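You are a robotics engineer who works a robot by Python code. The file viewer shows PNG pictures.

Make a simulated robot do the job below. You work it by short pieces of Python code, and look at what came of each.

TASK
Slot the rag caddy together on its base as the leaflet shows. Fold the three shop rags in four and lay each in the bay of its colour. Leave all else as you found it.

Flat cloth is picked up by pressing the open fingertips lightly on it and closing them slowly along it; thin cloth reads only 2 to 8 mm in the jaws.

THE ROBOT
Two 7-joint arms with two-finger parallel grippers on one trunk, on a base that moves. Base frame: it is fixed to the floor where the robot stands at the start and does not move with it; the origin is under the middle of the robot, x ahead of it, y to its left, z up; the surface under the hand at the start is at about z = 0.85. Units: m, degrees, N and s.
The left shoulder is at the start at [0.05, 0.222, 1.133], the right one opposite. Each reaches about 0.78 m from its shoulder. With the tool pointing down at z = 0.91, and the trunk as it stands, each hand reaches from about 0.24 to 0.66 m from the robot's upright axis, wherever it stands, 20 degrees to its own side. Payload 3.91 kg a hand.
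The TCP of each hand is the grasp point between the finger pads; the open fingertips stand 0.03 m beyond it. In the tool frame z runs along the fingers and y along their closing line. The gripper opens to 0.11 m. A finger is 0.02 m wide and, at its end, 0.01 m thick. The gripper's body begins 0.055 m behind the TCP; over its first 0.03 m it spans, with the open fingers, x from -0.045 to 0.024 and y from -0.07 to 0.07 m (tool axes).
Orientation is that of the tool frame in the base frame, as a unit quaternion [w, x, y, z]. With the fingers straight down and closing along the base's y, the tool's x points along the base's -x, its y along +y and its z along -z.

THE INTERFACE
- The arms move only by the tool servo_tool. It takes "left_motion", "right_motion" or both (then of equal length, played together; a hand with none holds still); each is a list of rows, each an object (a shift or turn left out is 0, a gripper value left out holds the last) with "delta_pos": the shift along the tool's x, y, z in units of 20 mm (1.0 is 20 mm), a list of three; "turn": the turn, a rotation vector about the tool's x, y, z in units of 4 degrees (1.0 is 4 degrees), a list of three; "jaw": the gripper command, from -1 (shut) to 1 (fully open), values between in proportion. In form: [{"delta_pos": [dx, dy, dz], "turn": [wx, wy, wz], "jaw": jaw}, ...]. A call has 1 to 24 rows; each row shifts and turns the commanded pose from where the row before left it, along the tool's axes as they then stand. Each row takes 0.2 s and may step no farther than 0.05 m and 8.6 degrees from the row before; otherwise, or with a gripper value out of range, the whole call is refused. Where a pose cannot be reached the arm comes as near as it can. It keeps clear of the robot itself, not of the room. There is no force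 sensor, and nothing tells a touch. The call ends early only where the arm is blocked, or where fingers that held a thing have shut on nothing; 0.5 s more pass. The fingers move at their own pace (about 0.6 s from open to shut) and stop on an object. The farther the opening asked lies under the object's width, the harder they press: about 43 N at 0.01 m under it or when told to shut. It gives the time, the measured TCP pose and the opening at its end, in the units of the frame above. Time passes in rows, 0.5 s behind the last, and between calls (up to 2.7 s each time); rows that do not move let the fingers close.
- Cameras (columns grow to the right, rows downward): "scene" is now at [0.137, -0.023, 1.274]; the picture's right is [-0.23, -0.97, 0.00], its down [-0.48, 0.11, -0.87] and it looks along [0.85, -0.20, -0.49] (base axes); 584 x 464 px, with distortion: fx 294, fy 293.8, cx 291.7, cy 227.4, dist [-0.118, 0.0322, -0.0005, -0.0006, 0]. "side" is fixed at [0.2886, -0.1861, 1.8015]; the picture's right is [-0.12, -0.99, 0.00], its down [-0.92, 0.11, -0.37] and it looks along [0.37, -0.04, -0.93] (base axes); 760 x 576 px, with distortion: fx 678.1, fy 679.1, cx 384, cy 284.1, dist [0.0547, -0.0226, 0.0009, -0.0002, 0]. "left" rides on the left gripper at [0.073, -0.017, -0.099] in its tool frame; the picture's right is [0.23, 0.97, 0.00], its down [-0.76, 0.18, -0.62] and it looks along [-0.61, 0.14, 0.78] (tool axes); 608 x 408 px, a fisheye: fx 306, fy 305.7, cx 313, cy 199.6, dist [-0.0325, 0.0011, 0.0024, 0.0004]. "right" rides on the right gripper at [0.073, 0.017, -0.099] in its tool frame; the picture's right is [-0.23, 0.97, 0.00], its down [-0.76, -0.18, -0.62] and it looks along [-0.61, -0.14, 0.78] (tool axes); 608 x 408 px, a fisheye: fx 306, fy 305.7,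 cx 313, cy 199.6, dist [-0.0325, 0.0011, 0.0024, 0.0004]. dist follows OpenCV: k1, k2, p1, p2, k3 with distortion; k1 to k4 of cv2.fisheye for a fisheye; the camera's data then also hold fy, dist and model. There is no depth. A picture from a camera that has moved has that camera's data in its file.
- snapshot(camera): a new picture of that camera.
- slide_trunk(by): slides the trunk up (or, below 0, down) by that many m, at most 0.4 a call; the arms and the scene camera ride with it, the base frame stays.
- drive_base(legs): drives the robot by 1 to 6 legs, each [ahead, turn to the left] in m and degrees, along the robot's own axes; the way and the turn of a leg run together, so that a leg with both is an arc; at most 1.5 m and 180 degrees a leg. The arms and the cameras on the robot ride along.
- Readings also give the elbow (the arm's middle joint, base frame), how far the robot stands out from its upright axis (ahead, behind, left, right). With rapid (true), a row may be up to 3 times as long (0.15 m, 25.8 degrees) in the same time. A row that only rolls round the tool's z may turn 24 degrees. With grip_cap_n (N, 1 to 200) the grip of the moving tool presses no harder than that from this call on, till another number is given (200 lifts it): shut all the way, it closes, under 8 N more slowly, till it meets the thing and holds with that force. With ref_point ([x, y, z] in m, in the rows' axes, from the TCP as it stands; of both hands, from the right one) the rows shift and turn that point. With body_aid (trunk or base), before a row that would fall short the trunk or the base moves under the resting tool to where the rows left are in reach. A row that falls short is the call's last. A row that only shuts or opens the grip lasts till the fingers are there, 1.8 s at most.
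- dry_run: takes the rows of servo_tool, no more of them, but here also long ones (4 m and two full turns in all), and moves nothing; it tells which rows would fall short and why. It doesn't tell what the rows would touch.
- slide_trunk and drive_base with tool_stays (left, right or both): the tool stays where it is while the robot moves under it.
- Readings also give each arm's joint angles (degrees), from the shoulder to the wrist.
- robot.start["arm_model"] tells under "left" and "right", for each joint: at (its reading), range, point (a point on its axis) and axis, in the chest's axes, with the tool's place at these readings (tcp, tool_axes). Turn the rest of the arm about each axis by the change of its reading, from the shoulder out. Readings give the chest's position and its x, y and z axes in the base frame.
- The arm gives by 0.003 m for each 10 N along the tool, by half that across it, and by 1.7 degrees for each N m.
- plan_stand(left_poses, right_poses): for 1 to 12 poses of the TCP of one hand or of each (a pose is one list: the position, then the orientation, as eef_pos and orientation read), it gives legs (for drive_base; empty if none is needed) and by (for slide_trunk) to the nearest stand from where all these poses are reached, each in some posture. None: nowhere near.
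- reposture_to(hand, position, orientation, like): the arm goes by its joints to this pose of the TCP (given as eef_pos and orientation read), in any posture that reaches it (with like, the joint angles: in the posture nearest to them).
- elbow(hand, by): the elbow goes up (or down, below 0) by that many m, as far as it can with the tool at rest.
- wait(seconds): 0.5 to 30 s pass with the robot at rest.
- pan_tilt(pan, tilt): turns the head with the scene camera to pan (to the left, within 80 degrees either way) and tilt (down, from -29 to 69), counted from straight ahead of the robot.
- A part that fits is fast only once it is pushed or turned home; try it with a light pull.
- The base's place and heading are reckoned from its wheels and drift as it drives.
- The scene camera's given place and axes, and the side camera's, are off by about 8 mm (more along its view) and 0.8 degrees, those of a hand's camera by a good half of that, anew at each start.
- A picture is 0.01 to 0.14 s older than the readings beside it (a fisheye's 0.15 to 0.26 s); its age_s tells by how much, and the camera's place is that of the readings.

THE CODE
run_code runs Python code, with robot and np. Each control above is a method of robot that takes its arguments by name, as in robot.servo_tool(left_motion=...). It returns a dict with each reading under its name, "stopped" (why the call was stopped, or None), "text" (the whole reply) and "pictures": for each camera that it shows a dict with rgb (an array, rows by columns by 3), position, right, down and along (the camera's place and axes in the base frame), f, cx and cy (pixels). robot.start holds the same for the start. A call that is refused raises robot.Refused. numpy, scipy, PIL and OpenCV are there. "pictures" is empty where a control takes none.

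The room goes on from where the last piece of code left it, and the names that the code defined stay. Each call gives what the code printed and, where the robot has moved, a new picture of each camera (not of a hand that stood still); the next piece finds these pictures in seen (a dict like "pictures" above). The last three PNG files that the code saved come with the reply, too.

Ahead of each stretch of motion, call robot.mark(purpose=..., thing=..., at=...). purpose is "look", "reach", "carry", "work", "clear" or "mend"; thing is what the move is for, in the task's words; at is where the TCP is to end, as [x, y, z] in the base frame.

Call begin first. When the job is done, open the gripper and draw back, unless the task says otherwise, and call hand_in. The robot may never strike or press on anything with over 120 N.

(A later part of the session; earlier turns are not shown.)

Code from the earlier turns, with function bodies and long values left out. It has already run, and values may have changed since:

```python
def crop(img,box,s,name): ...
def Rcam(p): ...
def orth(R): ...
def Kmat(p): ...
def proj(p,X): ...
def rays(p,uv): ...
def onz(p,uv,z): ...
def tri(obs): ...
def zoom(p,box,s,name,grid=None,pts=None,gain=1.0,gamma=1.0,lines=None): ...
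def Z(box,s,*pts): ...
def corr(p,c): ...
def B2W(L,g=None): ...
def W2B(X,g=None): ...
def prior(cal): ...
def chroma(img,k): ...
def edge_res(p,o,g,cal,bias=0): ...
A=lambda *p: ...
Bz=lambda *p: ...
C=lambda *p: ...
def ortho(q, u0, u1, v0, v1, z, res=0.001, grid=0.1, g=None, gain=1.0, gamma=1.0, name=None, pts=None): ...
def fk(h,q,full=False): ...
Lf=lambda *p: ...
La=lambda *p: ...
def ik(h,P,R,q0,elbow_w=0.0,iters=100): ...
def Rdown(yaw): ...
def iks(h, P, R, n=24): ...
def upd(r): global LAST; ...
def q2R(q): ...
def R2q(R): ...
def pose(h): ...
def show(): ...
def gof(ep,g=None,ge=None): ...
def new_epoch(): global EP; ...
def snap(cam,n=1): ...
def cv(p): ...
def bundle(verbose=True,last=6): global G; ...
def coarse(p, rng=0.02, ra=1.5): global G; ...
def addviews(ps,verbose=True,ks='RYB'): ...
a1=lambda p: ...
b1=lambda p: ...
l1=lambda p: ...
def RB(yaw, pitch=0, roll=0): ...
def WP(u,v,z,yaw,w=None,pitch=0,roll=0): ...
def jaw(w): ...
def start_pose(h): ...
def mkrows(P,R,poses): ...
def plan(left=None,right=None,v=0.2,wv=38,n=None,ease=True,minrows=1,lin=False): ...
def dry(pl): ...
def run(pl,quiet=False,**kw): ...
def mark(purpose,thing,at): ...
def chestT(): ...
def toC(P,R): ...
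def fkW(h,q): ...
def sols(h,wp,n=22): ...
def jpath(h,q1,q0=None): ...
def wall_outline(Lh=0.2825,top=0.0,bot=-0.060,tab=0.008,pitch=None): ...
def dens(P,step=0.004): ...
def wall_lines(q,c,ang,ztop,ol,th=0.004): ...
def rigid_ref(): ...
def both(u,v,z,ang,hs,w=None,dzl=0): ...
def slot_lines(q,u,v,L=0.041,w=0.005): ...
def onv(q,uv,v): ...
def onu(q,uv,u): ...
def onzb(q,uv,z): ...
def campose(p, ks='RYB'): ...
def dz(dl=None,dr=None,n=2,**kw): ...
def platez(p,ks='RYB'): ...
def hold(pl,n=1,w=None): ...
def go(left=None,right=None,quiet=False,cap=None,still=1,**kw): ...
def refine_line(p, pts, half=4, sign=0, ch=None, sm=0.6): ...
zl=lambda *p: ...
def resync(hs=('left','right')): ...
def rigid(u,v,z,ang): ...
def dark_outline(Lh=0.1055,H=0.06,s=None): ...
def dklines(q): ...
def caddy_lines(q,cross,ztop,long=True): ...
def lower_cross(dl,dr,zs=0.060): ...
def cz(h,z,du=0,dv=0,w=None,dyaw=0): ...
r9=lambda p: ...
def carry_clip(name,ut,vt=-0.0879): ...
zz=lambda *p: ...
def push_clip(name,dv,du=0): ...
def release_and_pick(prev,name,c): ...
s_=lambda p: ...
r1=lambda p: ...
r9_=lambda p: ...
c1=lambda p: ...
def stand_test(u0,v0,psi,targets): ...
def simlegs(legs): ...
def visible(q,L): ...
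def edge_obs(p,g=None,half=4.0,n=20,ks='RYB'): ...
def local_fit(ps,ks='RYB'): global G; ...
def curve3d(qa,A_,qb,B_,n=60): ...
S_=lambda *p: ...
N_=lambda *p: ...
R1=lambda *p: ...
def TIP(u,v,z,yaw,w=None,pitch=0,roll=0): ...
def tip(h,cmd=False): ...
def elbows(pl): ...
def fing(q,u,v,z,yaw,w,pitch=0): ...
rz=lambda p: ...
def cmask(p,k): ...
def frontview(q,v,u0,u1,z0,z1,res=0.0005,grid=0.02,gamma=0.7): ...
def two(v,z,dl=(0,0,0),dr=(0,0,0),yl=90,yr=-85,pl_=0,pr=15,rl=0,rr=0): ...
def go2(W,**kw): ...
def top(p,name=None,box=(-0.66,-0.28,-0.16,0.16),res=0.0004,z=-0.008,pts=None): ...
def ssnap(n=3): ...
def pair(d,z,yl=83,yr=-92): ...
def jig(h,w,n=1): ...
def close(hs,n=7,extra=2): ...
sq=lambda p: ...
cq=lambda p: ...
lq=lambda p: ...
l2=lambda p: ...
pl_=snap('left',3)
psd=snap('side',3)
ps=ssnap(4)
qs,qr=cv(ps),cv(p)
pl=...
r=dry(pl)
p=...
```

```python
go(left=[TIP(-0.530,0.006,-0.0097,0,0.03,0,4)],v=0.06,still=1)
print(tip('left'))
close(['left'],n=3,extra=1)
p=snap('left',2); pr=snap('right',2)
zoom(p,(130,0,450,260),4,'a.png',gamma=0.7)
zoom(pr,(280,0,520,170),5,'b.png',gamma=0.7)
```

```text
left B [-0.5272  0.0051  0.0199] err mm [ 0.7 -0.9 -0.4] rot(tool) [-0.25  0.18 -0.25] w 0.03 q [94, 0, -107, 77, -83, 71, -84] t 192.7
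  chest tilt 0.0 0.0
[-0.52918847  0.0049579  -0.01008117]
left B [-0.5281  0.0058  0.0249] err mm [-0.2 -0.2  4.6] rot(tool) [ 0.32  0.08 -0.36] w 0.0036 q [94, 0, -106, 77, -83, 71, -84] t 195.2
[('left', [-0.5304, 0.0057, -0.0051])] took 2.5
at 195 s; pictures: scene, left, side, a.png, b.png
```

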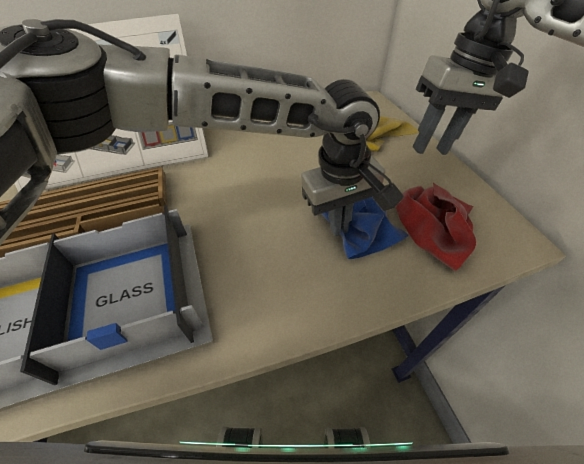

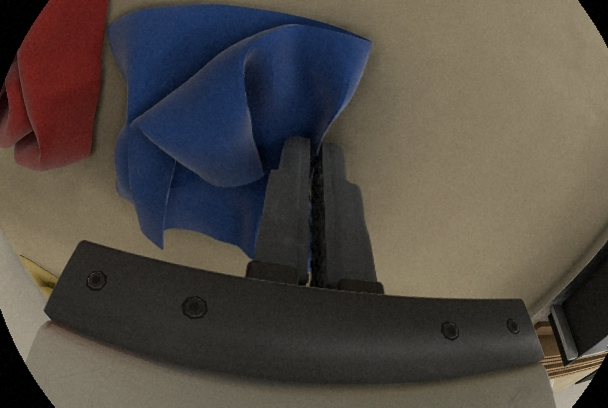

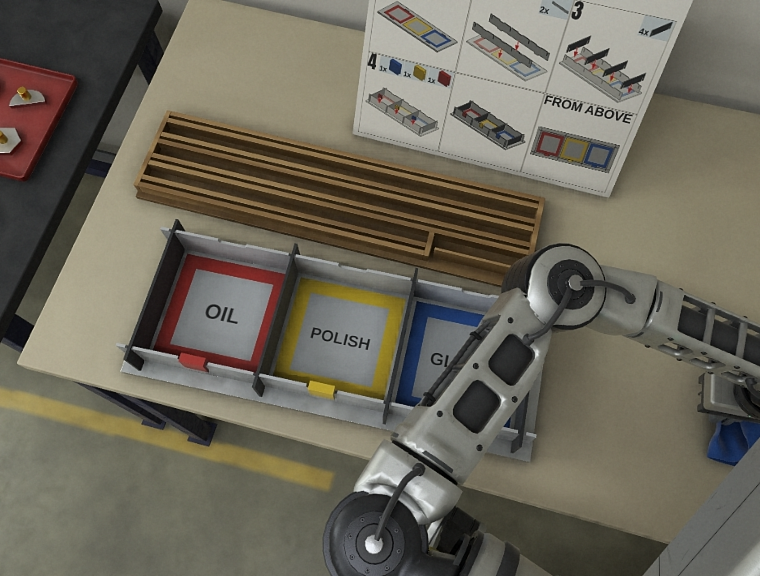

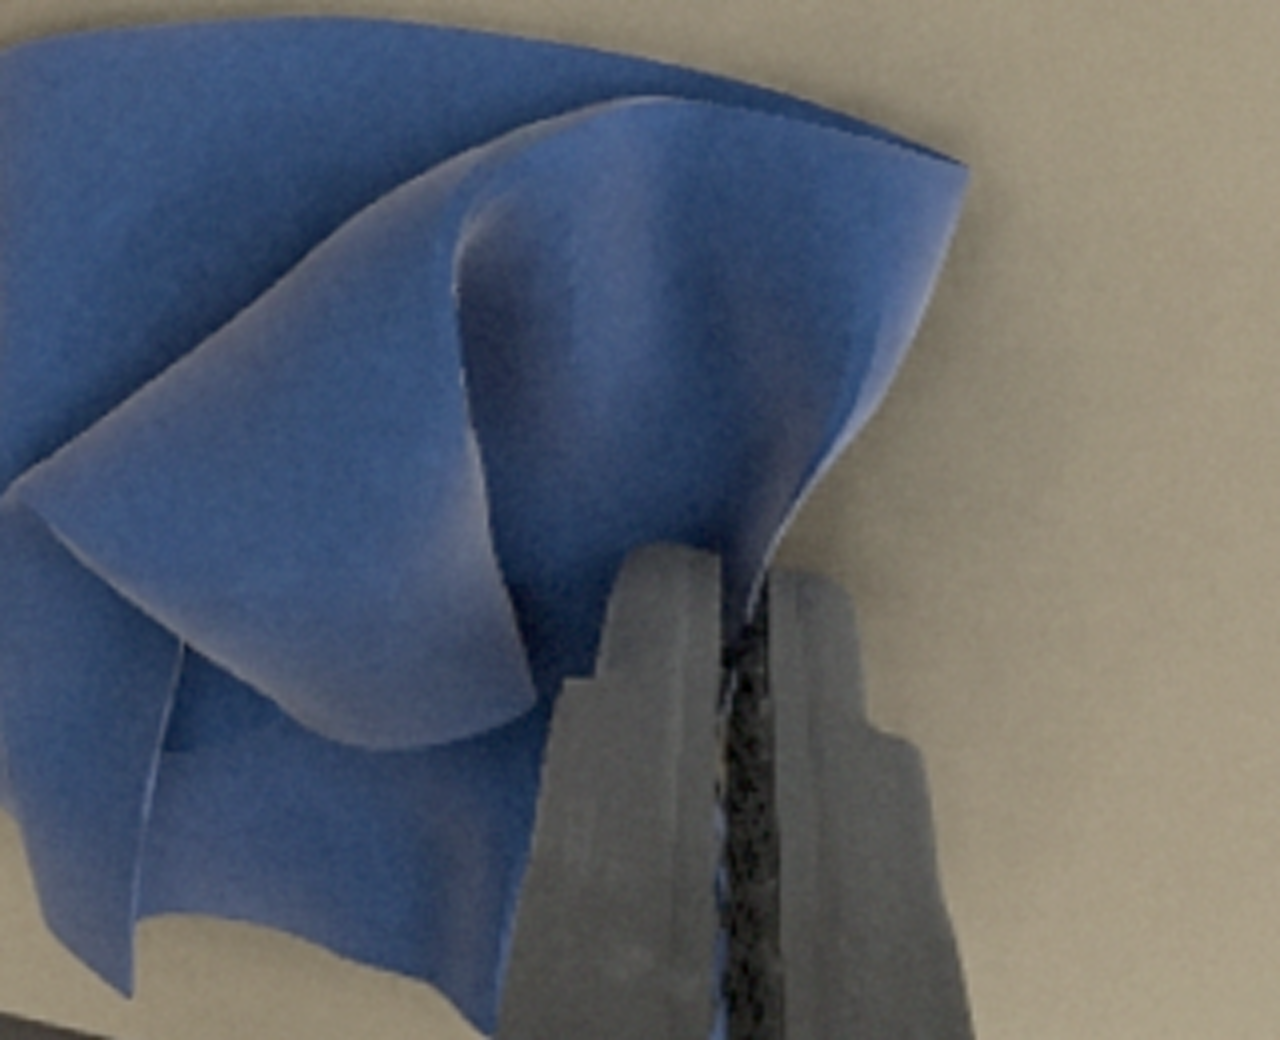

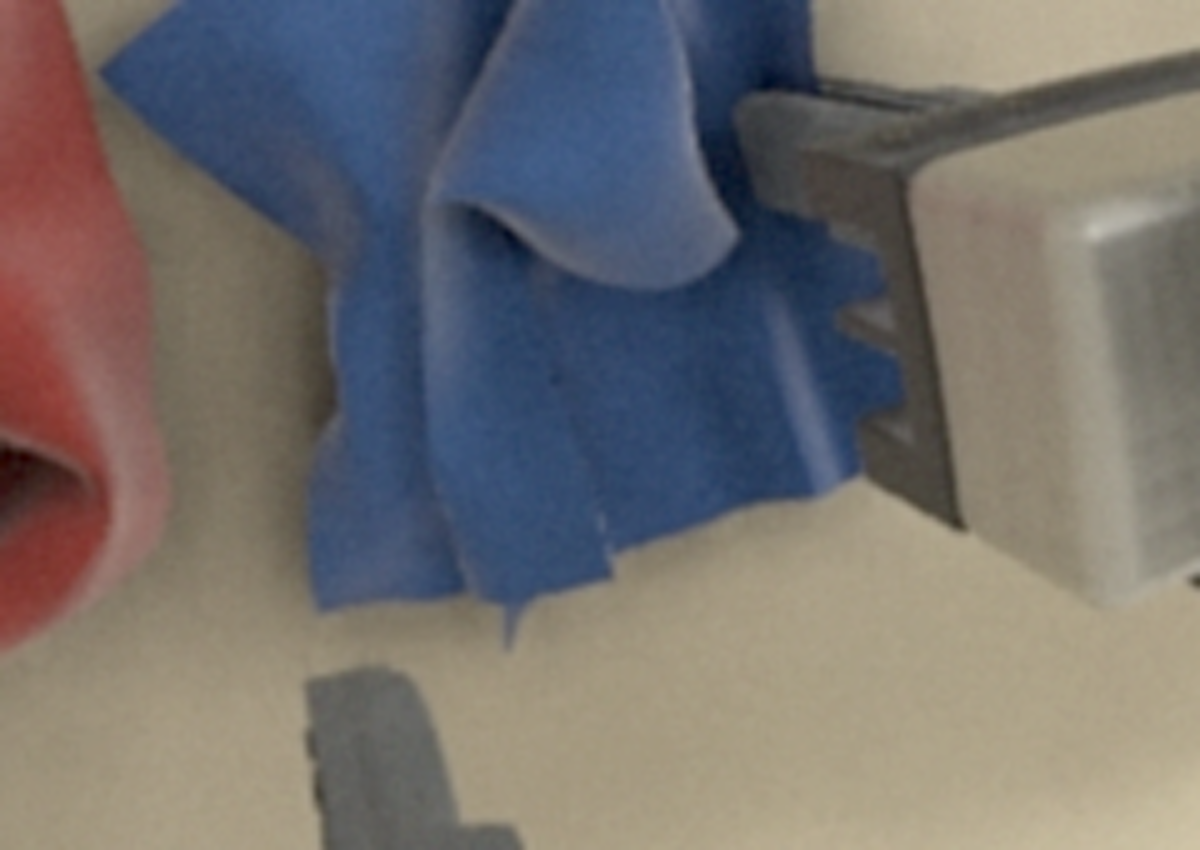

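```python
mark('carry','blue rag',[-0.14,0.0,0.05])
pl=hold(plan(left=[TIP(-0.525,0.006,0.03,0,None,0,4),TIP(-0.50,0.005,0.11,0,None,0,3),TIP(-0.42,0.003,0.175,0,None,0,0)],v=[0.10,0.16,0.18]),2)
r=dry(pl)
if 'short' not in r['text']:
    run(pl)
    p=snap('left',1); pr=snap('right',1); ps=ssnap(1)
    zoom(p,(130,0,450,260),4,'a.png',gamma=0.7)
    zoom(ps,(200,60,380,220),6,'c.png',gamma=0.7)
```

```text
11 rows; every row is in reach
left B [-0.4202  0.0026  0.2054] err mm [-0.2 -0.4  0.4] rot(tool) [-0.32  0.17 -0.38] w 0.0024 q [114, 19, -95, 96, -67, 91, -83] t 197.6
at 199 s; pictures: scene, left, side, a.png, c.png
```

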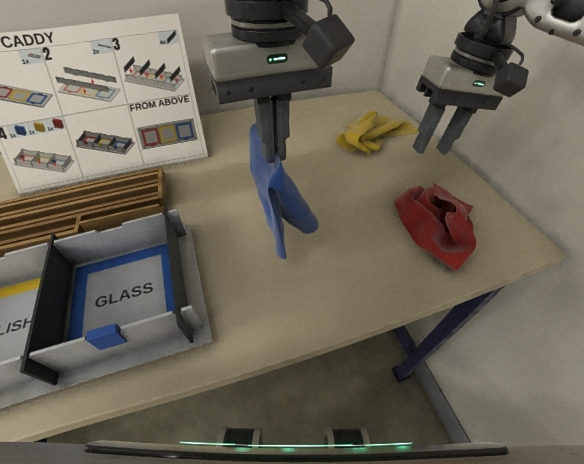

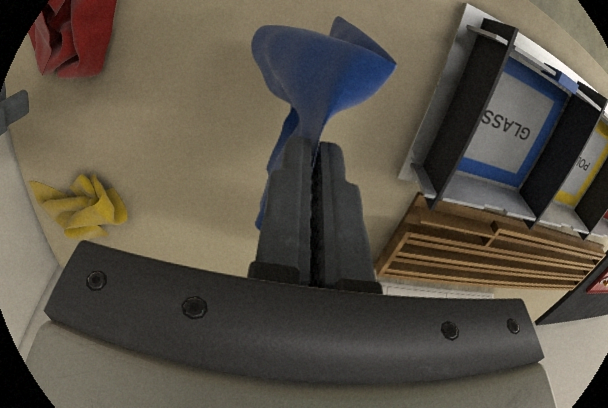

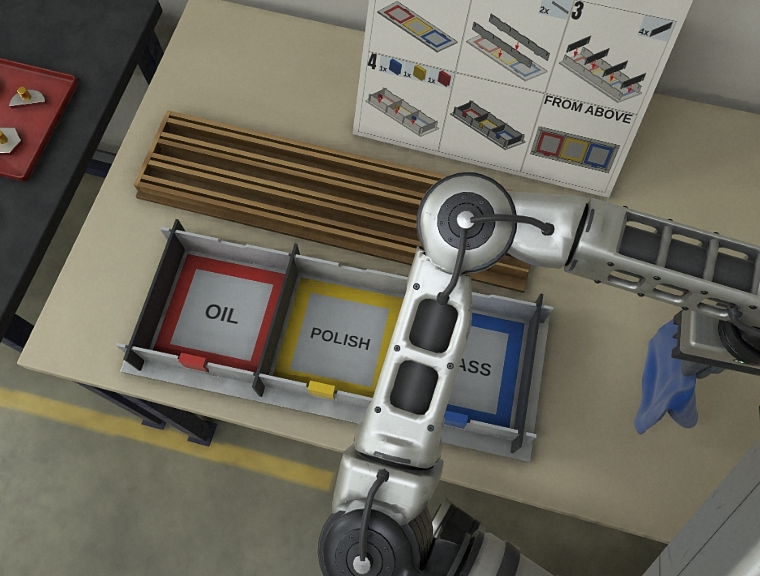

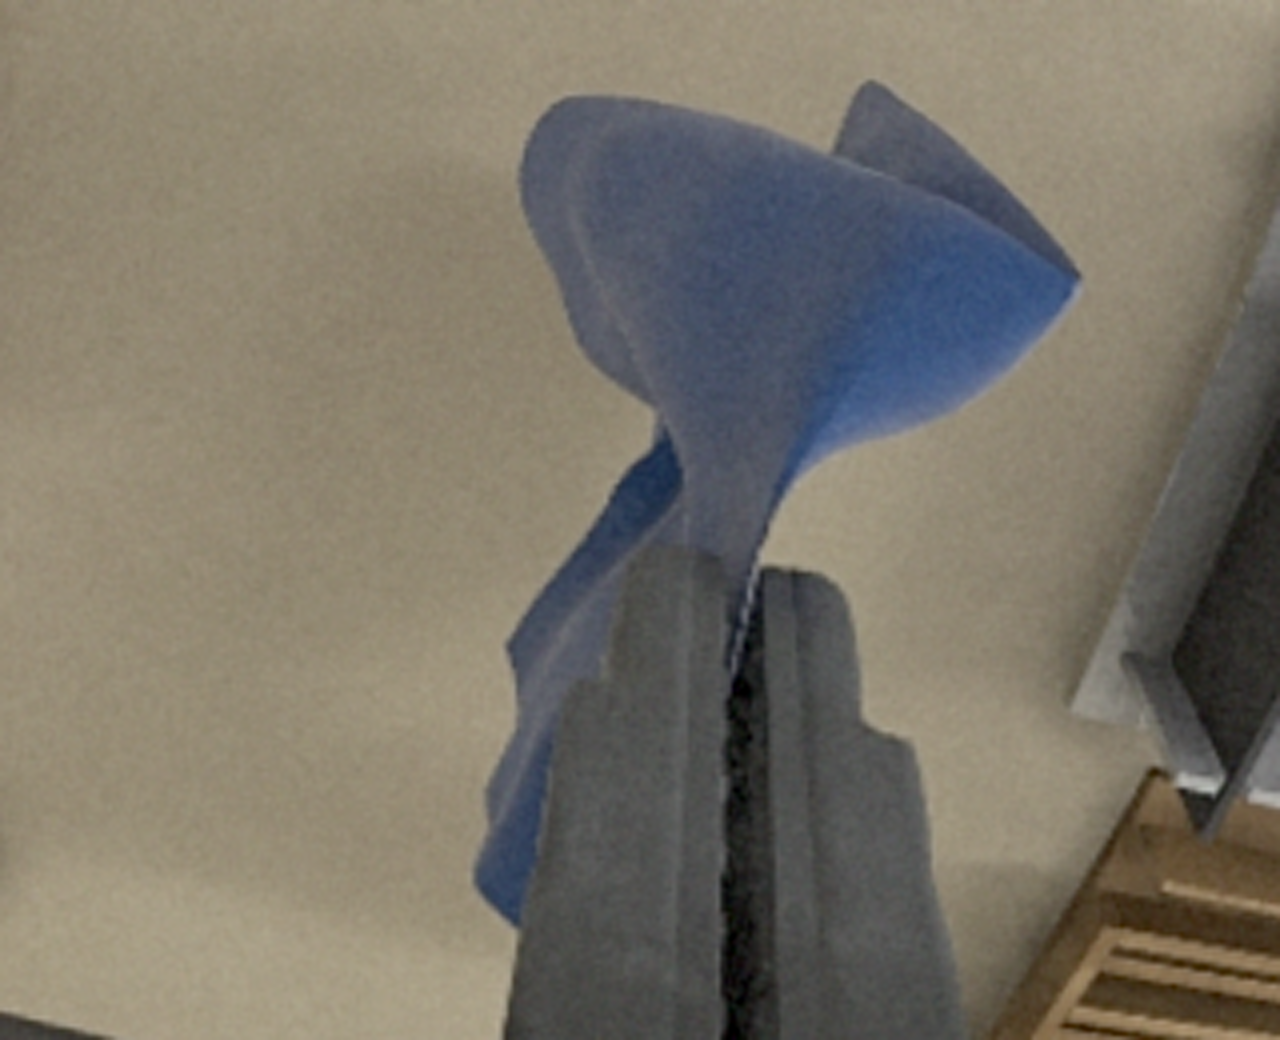

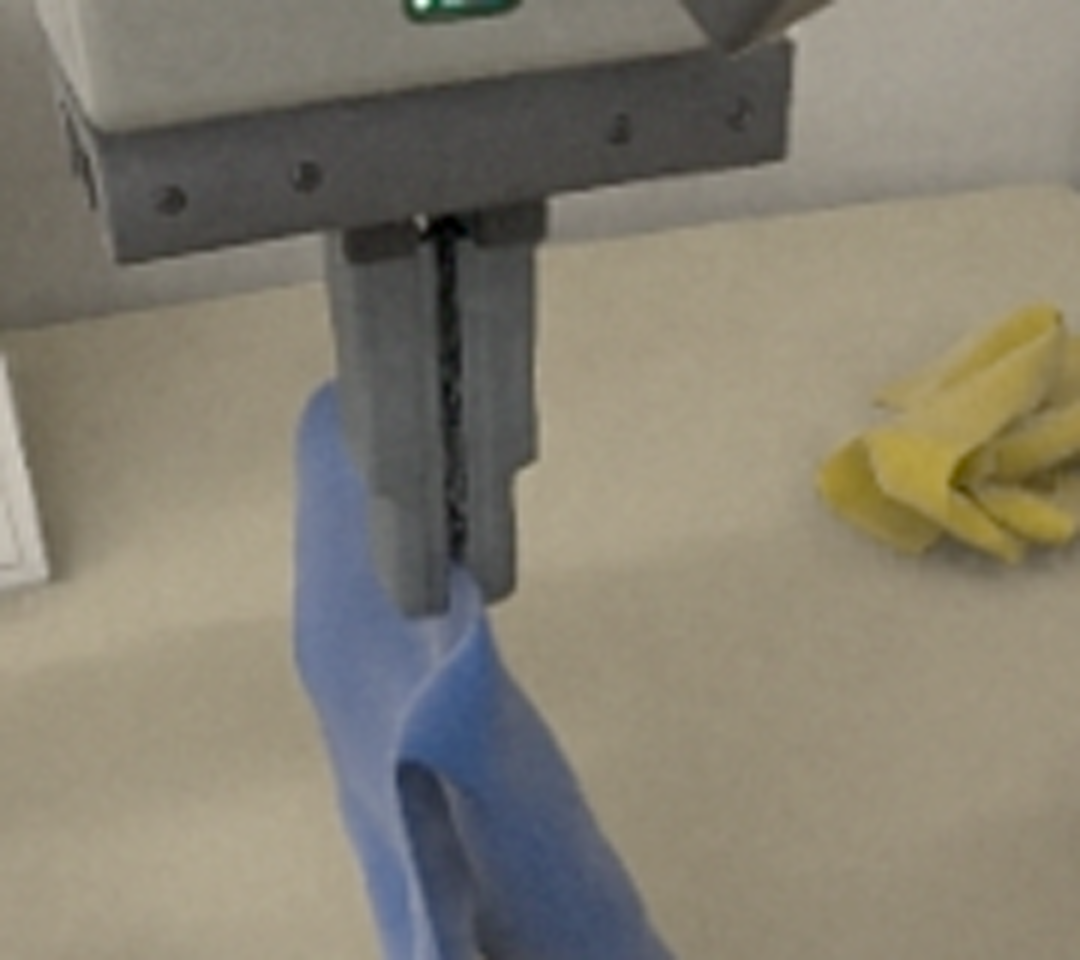

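```python
p=snap('left',3); pr=snap('right',3); ps=ssnap(3); psd=snap('side',3)
zoom(ps,(220,110,350,270),6,'c.png',gamma=0.7)
zoom(psd,(620,300,740,450),6,'a.png',gamma=0.7)
zoom(pr,(400,0,608,300),3,'b.png',gamma=0.7)
```

```text
at 199 s; pictures: c.png, a.png, b.png
```

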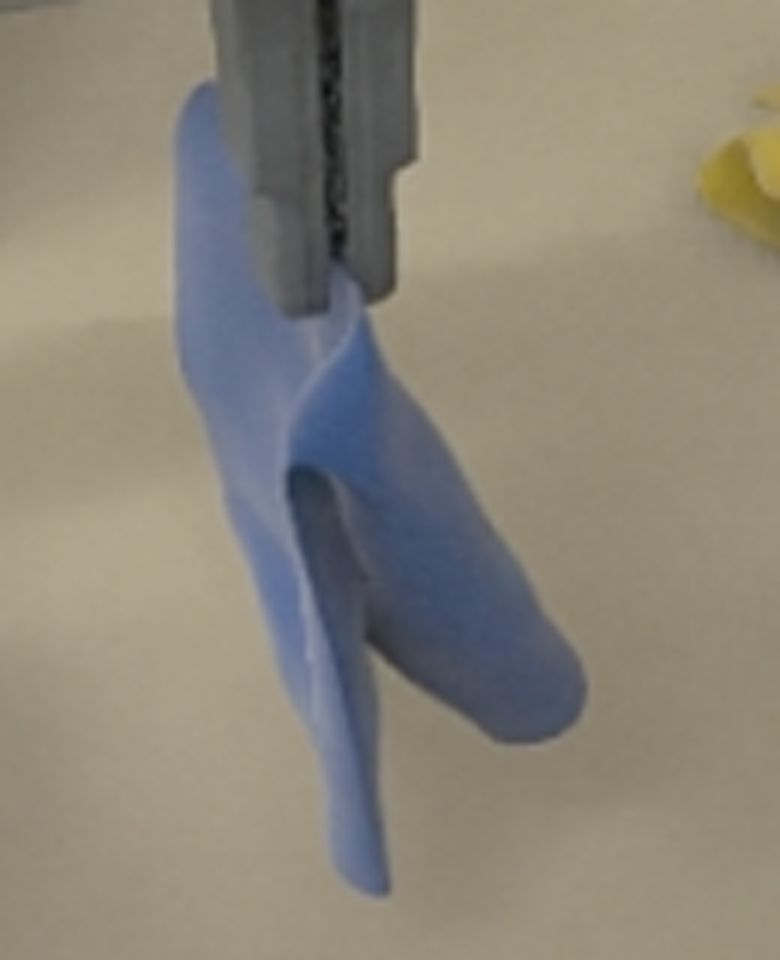

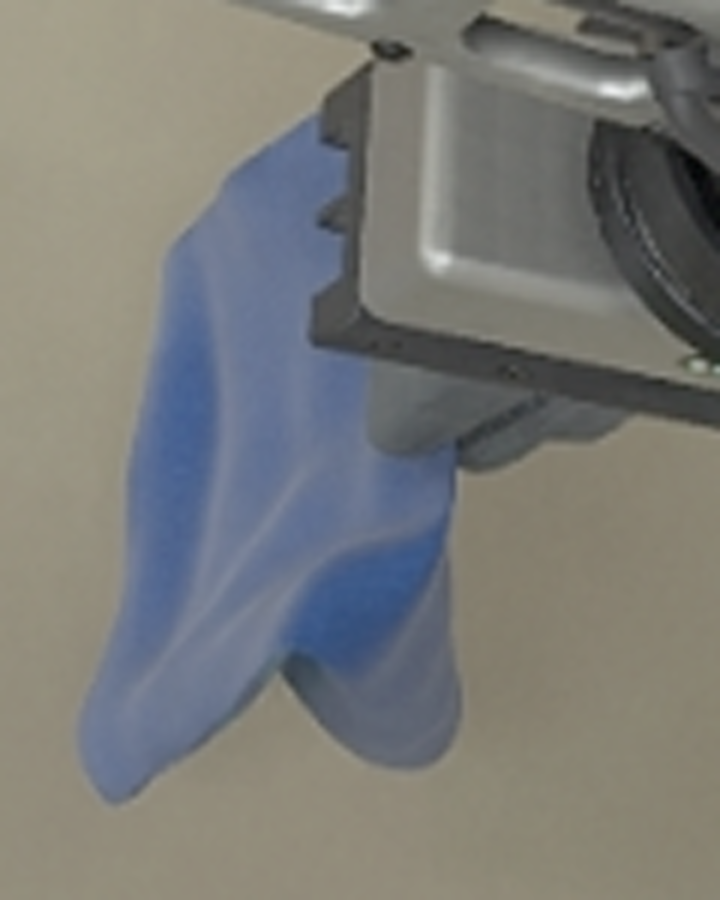

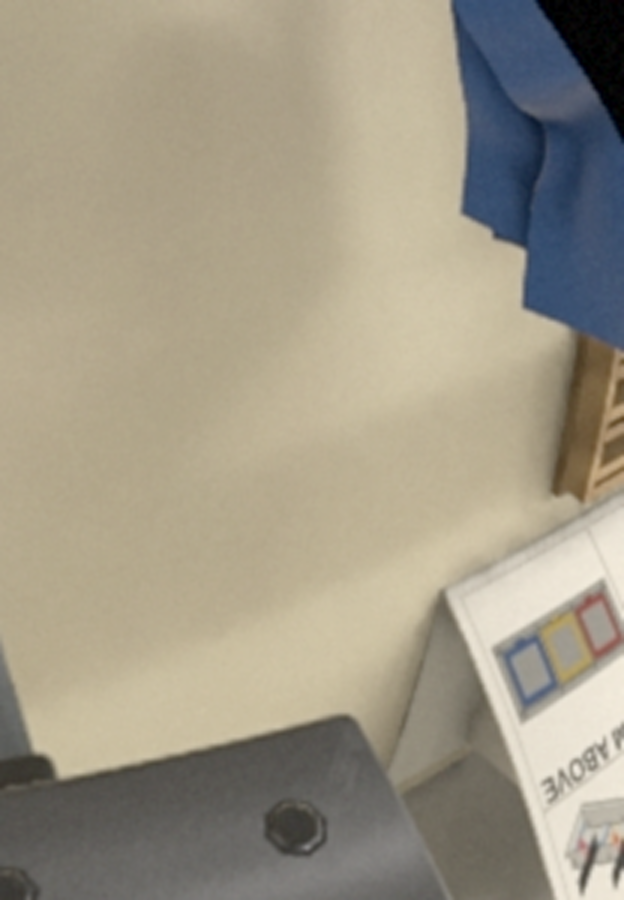

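```python
qs,qr,ql,qd=cv(ps),cv(pr),cv(p),cv(psd)
def T3(nm,*o):
    X,e=tri([(q,Z(b,s,uv)[0]) for q,b,s,uv in o]);print(nm,W2B(X)[0].round(4),[x.tolist() for x in e]);return W2B(X)[0]
S=lambda uv:(qs,(220,110),6,uv); D=lambda uv:(qd,(620,300),6,uv); L=lambda uv:(ql,(130,0),4,uv)
T3('lower near',S((380,893)),D((115,800)),L((870,82)))
T3('upper near',S((545,738)),D((420,765)),L((555,102)))
T3('crease near',S((293,466)),D((287,652)),L((1080,278)))
def onu(q,uv,u):
    o=W2B(q['position'])[0];d=W2B(q['position']+rays(q,uv)[0])[0]-o;return o+d*(u-o[0])/d[0]
for uv in [(463,212),(493,236),(525,305)]:
    print([onu(qr,Z((400,0),3,uv)[0],u).round(3).tolist() for u in(-0.41,-0.425,-0.44)])
for uv in [(512,650),(475,880)]:
    print('left',uv,[onzb(ql,Z((130,0),4,uv)[0],z)[0].round(3).tolist() for z in(0.05,0.07,0.09)])
print(tip('left'))
```

```text
lower near [-0.408  -0.0554  0.0569] [[-1.3, -1.0], [-1.1, -0.1], [-2.8, -2.7]]
upper near [-0.4608 -0.0385  0.072 ] [[2.9, -1.7], [-3.8, -0.1], [0.4, 0.6]]
crease near [-0.3975 -0.0495  0.1801] [[-1.6, -0.7], [-0.0, -0.7], [-2.7, -5.2]]
[[-0.41, 0.068, 0.032], [-0.425, 0.061, 0.045], [-0.44, 0.053, 0.058]]
[[-0.41, 0.072, 0.048], [-0.425, 0.064, 0.059], [-0.44, 0.056, 0.071]]
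[[-0.41, 0.091, 0.064], [-0.425, 0.082, 0.075], [-0.44, 0.073, 0.086]]
left (512, 650) [[-0.453, 0.094, 0.05], [-0.451, 0.081, 0.07], [-0.45, 0.068, 0.09]]
left (475, 880) [[-0.455, 0.172, 0.05], [-0.453, 0.152, 0.07], [-0.452, 0.133, 0.09]]
[-0.42000332  0.002539    0.17535504]
at 199 s; pictures: none, as the robot has not moved
```

```python
v0=-0.004
Wp=[TIP(-0.36,0.0,0.205,0,None,0,0),TIP(-0.27,v0,0.208,0,None,0,0),TIP(-0.215,v0,0.19,0,None,0,2),TIP(-0.215,v0,0.155,0,None,0,3),TIP(-0.236,v0,0.130,0,None,0,4)]
pl=hold(plan(left=Wp,v=[0.18,0.18,0.12,0.09,0.07]),2)
r=dry(pl)
if 'short' not in r['text']:
    run(pl)
    p=snap('left',1); ps=ssnap(1); psd=snap('side',1)
    zoom(p,(100,0,500,300),3,'a.png',gamma=0.7)
    zoom(ps,(0,130,220,380),4,'c.png',gamma=0.7)
```

```text
14 rows; every row is in reach
left B [-0.234  -0.0045  0.1604] err mm [-0.1 -0.5  0.4] rot(tool) [-0.46  0.34  0.08] w 0.0024 q [113, 60, -97, 130, -73, 89, -90] t 202.3
at 203 s; pictures: scene, left, side, a.png, c.png
```

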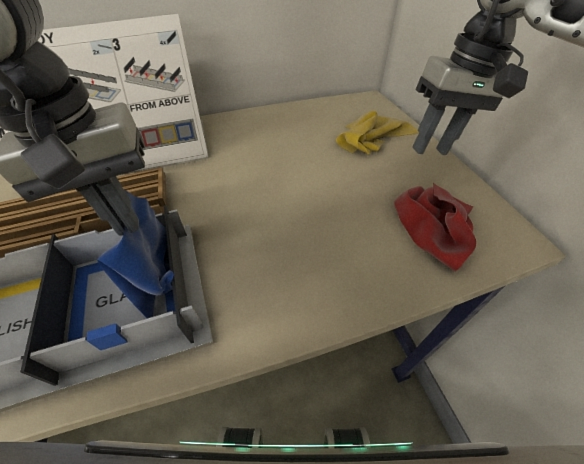

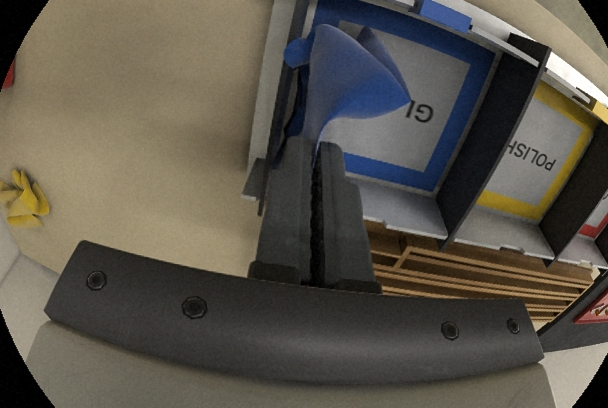

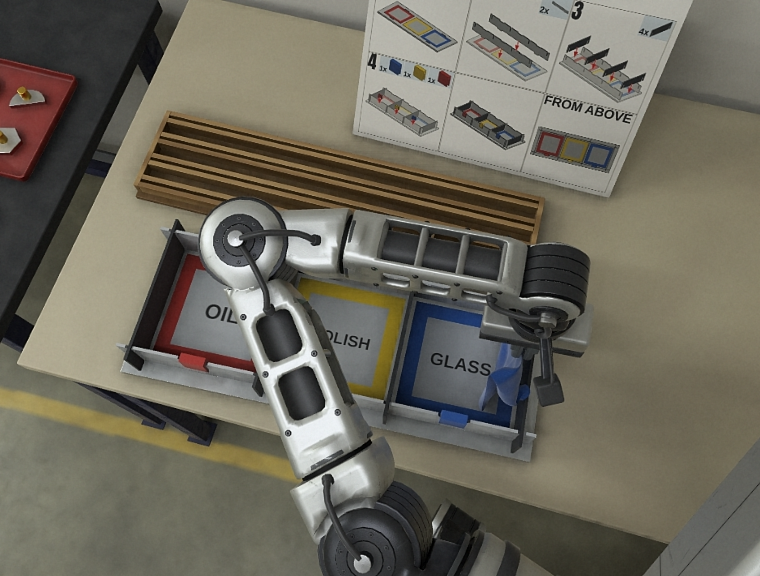

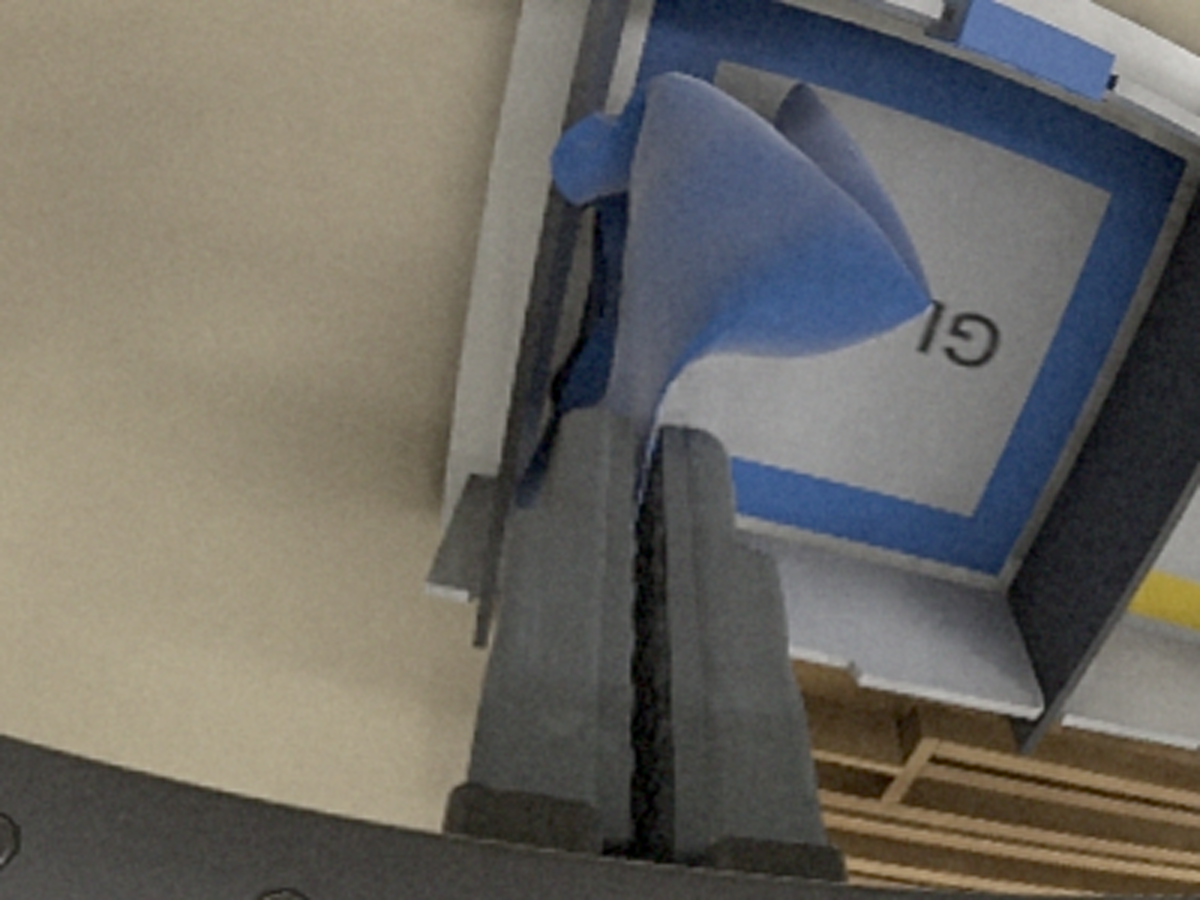

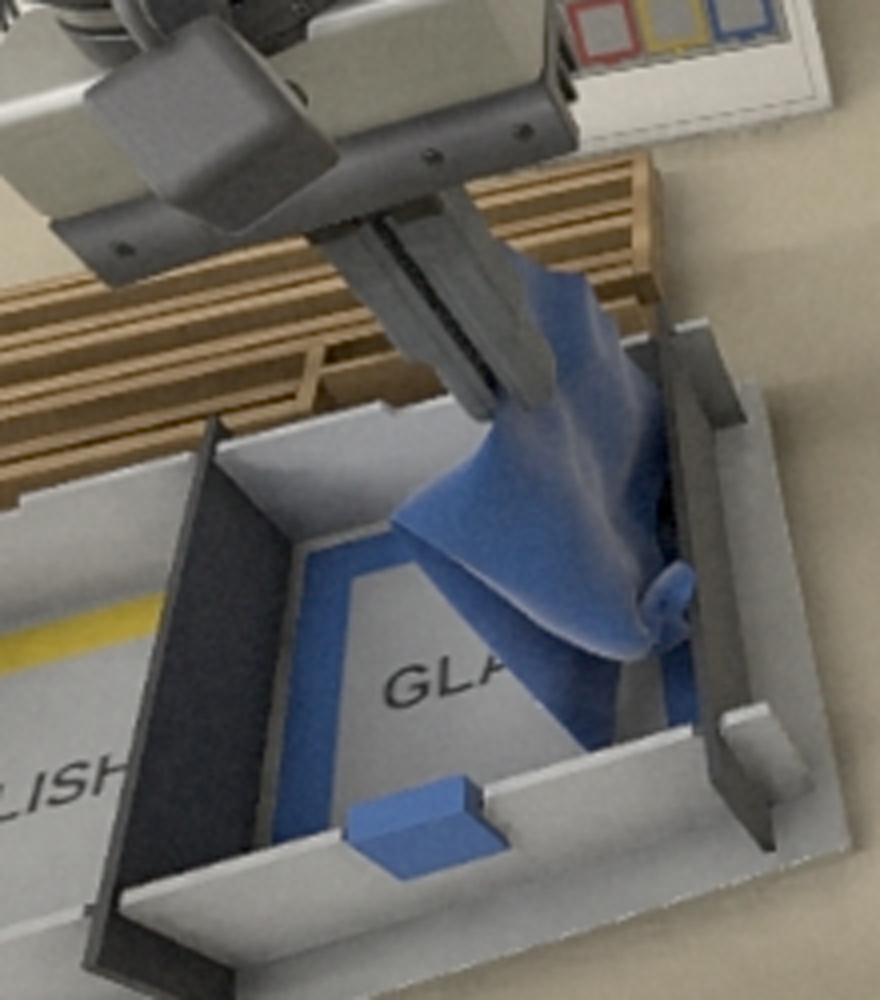

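```python
Wp=[TIP(-0.228,v0,0.119,0,None,0,4),TIP(-0.205,v0,0.106,0,None,0,6),TIP(-0.176,v0,0.084,0,None,0,8),TIP(-0.152,v0,0.058,0,None,0,10)]
pl=hold(plan(left=Wp,v=0.08),2)
r=dry(pl)
if 'short' not in r['text']:
    run(pl)
    p=snap('left',1); ps=ssnap(1); psd=snap('side',1)
    zoom(p,(100,0,500,300),3,'a.png',gamma=0.7)
    zoom(ps,(0,170,220,380),4,'c.png',gamma=0.7)
    zoom(psd,(380,280,560,450),5,'b.png',gamma=0.7)
```

```text
10 rows; every row is in reach
left B [-0.1464 -0.0047  0.0883] err mm [ 0.4 -0.7  0.7] rot(tool) [-0.18  0.33  0.01] w 0.0024 q [103, 86, -102, 137, -85, 81, -109] t 206.0
at 206 s; pictures: scene, left, side, a.png, c.png, b.png
```

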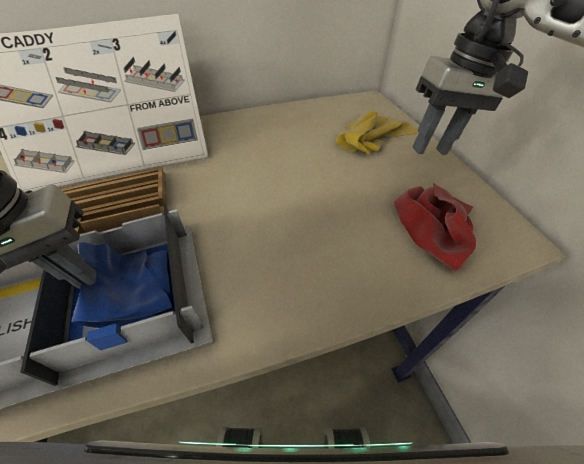

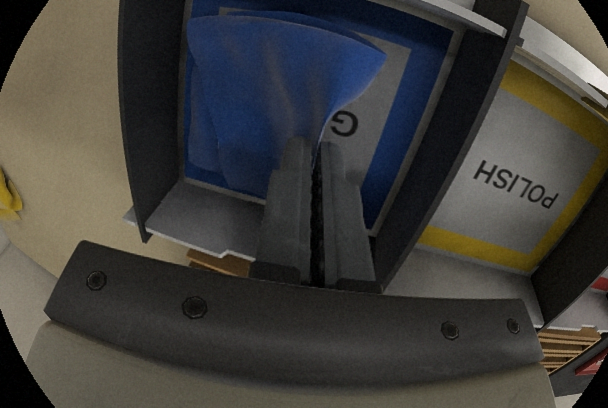

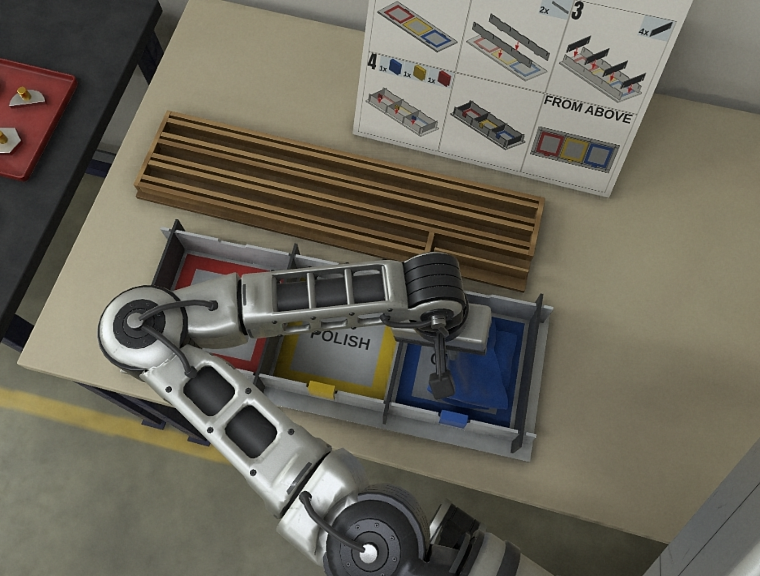

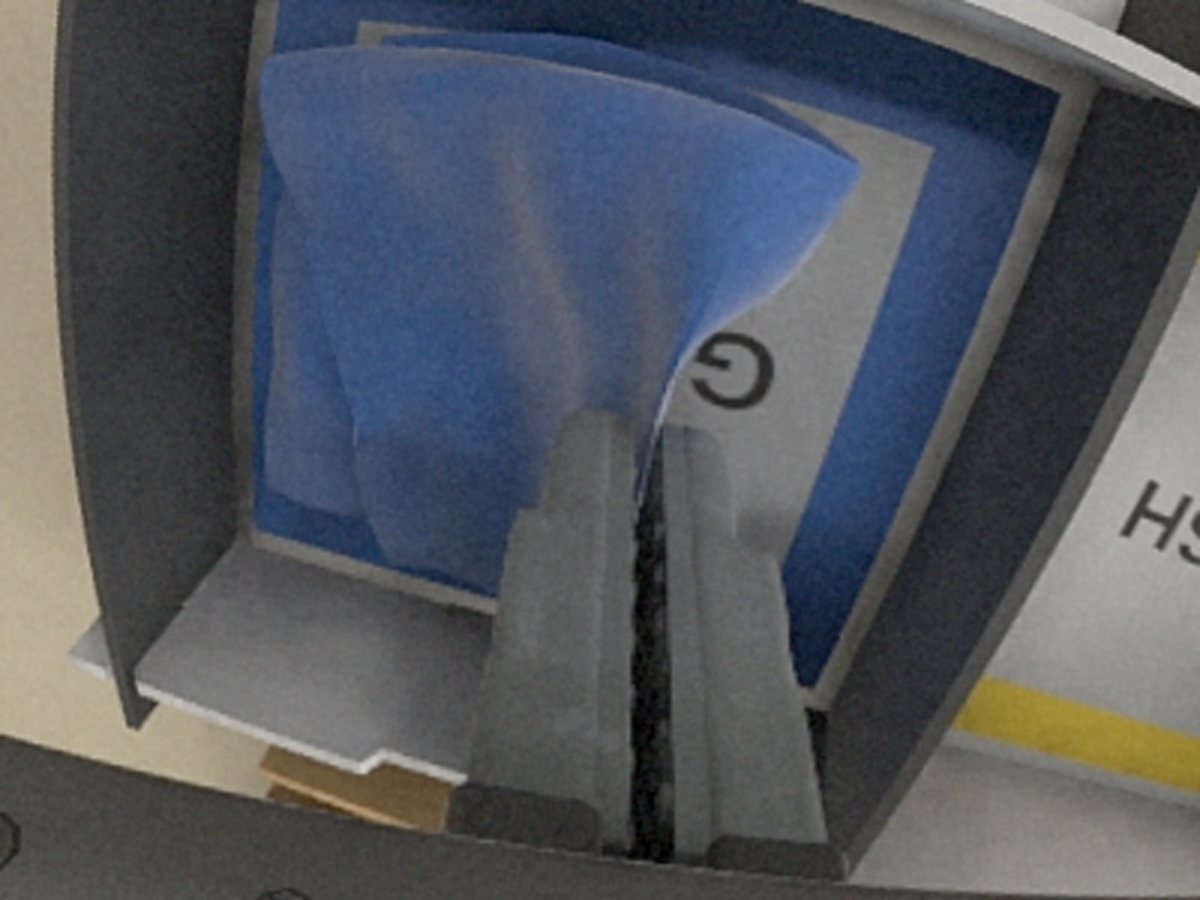

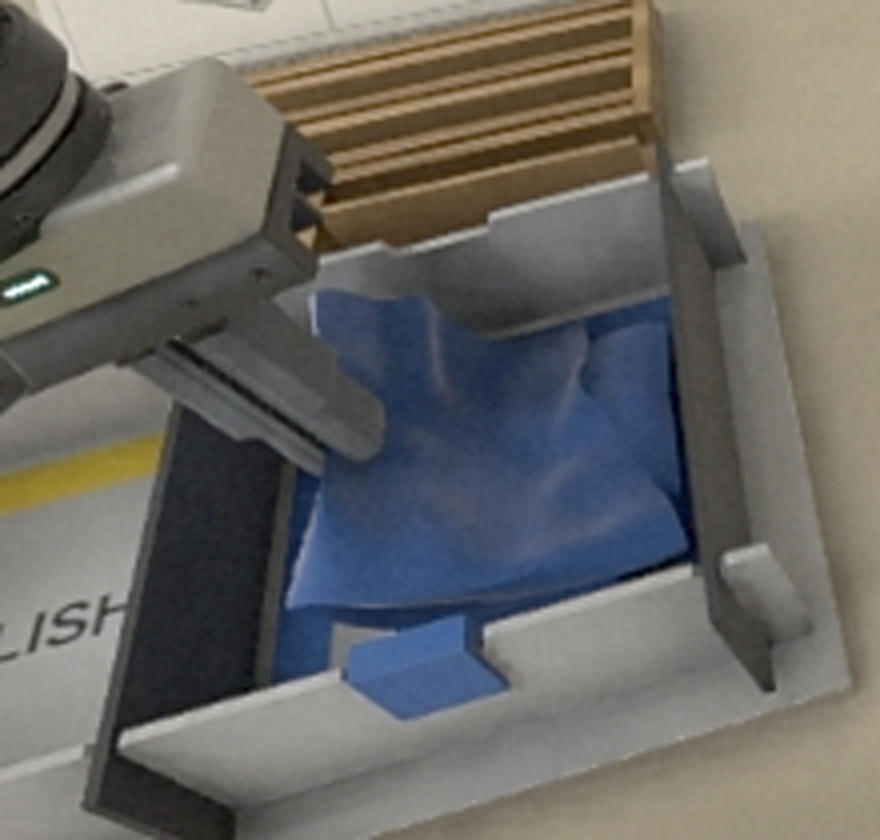

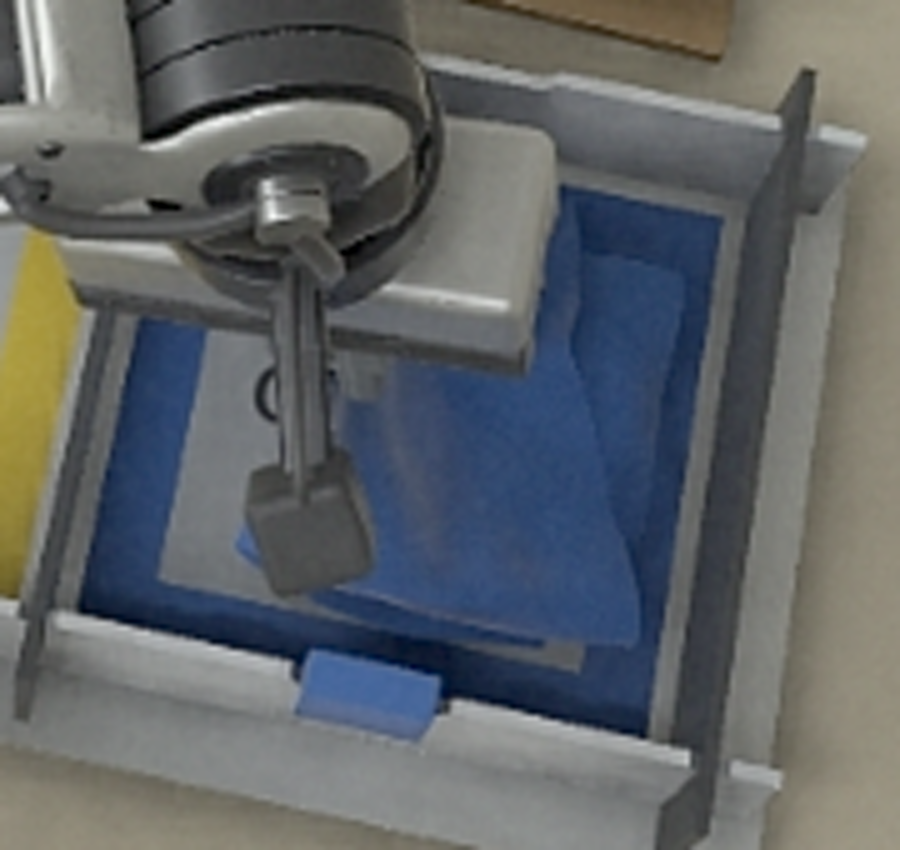

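```python
go(left=[TIP(-0.138,v0-0.002,0.040,0,None,0,10),TIP(-0.129,v0-0.003,0.026,0,None,0,9)],v=0.07,still=0)
mark('clear','blue rag',[-0.17,0.0,0.17])
v1=v0-0.003
pl={'left':[TIP(-0.129,v1,0.027,0,0.012,0,9),TIP(-0.129,v1,0.030,0,0.018,0,9),TIP(-0.129,v1,0.036,0,0.018,0,8),TIP(-0.129,v1,0.05,0,0.018,0,7),TIP(-0.131,v1,0.072,0,0.018,0,5),TIP(-0.138,0.0,0.10,0,0.018,0,3),TIP(-0.153,0.01,0.125,0,0.018,0,1),TIP(-0.168,0.022,0.138,0,0.018,0,0),TIP(-0.176,0.03,0.14,0,0.018,0,0)]}
pl=hold(pl,2);r=dry(pl)
if 'short' not in r['text']:
    run(pl)
    p=snap('left',3); ps=ssnap(3); psd=snap('side',3)
    top(p,'a.png',box=(-0.28,-0.07,-0.105,0.105),res=0.00025,z=0.008)
    zoom(ps,(0,190,220,380),5,'c.png',gamma=0.7)
    zoom(psd,(380,280,560,450),5,'b.png',gamma=0.7)
```

```text
left B [-0.1241 -0.008   0.0562] err mm [ 0.3 -1.   0.5] rot(tool) [-0.04  0.01  0.04] w 0.0024 q [99, 91, -105, 138, -91, 77, -113] t 207.2
  chest tilt 0.0 0.0
11 rows; every row is in reach
left B [-0.1768  0.0296  0.1704] err mm [-0.8 -0.4  0.4] rot(tool) [-0.21  0.15 -0.02] w 0.0186 q [114, 68, -97, 125, -74, 97, -102] t 209.6
at 210 s; pictures: scene, left, side, a.png, c.png, b.png
```

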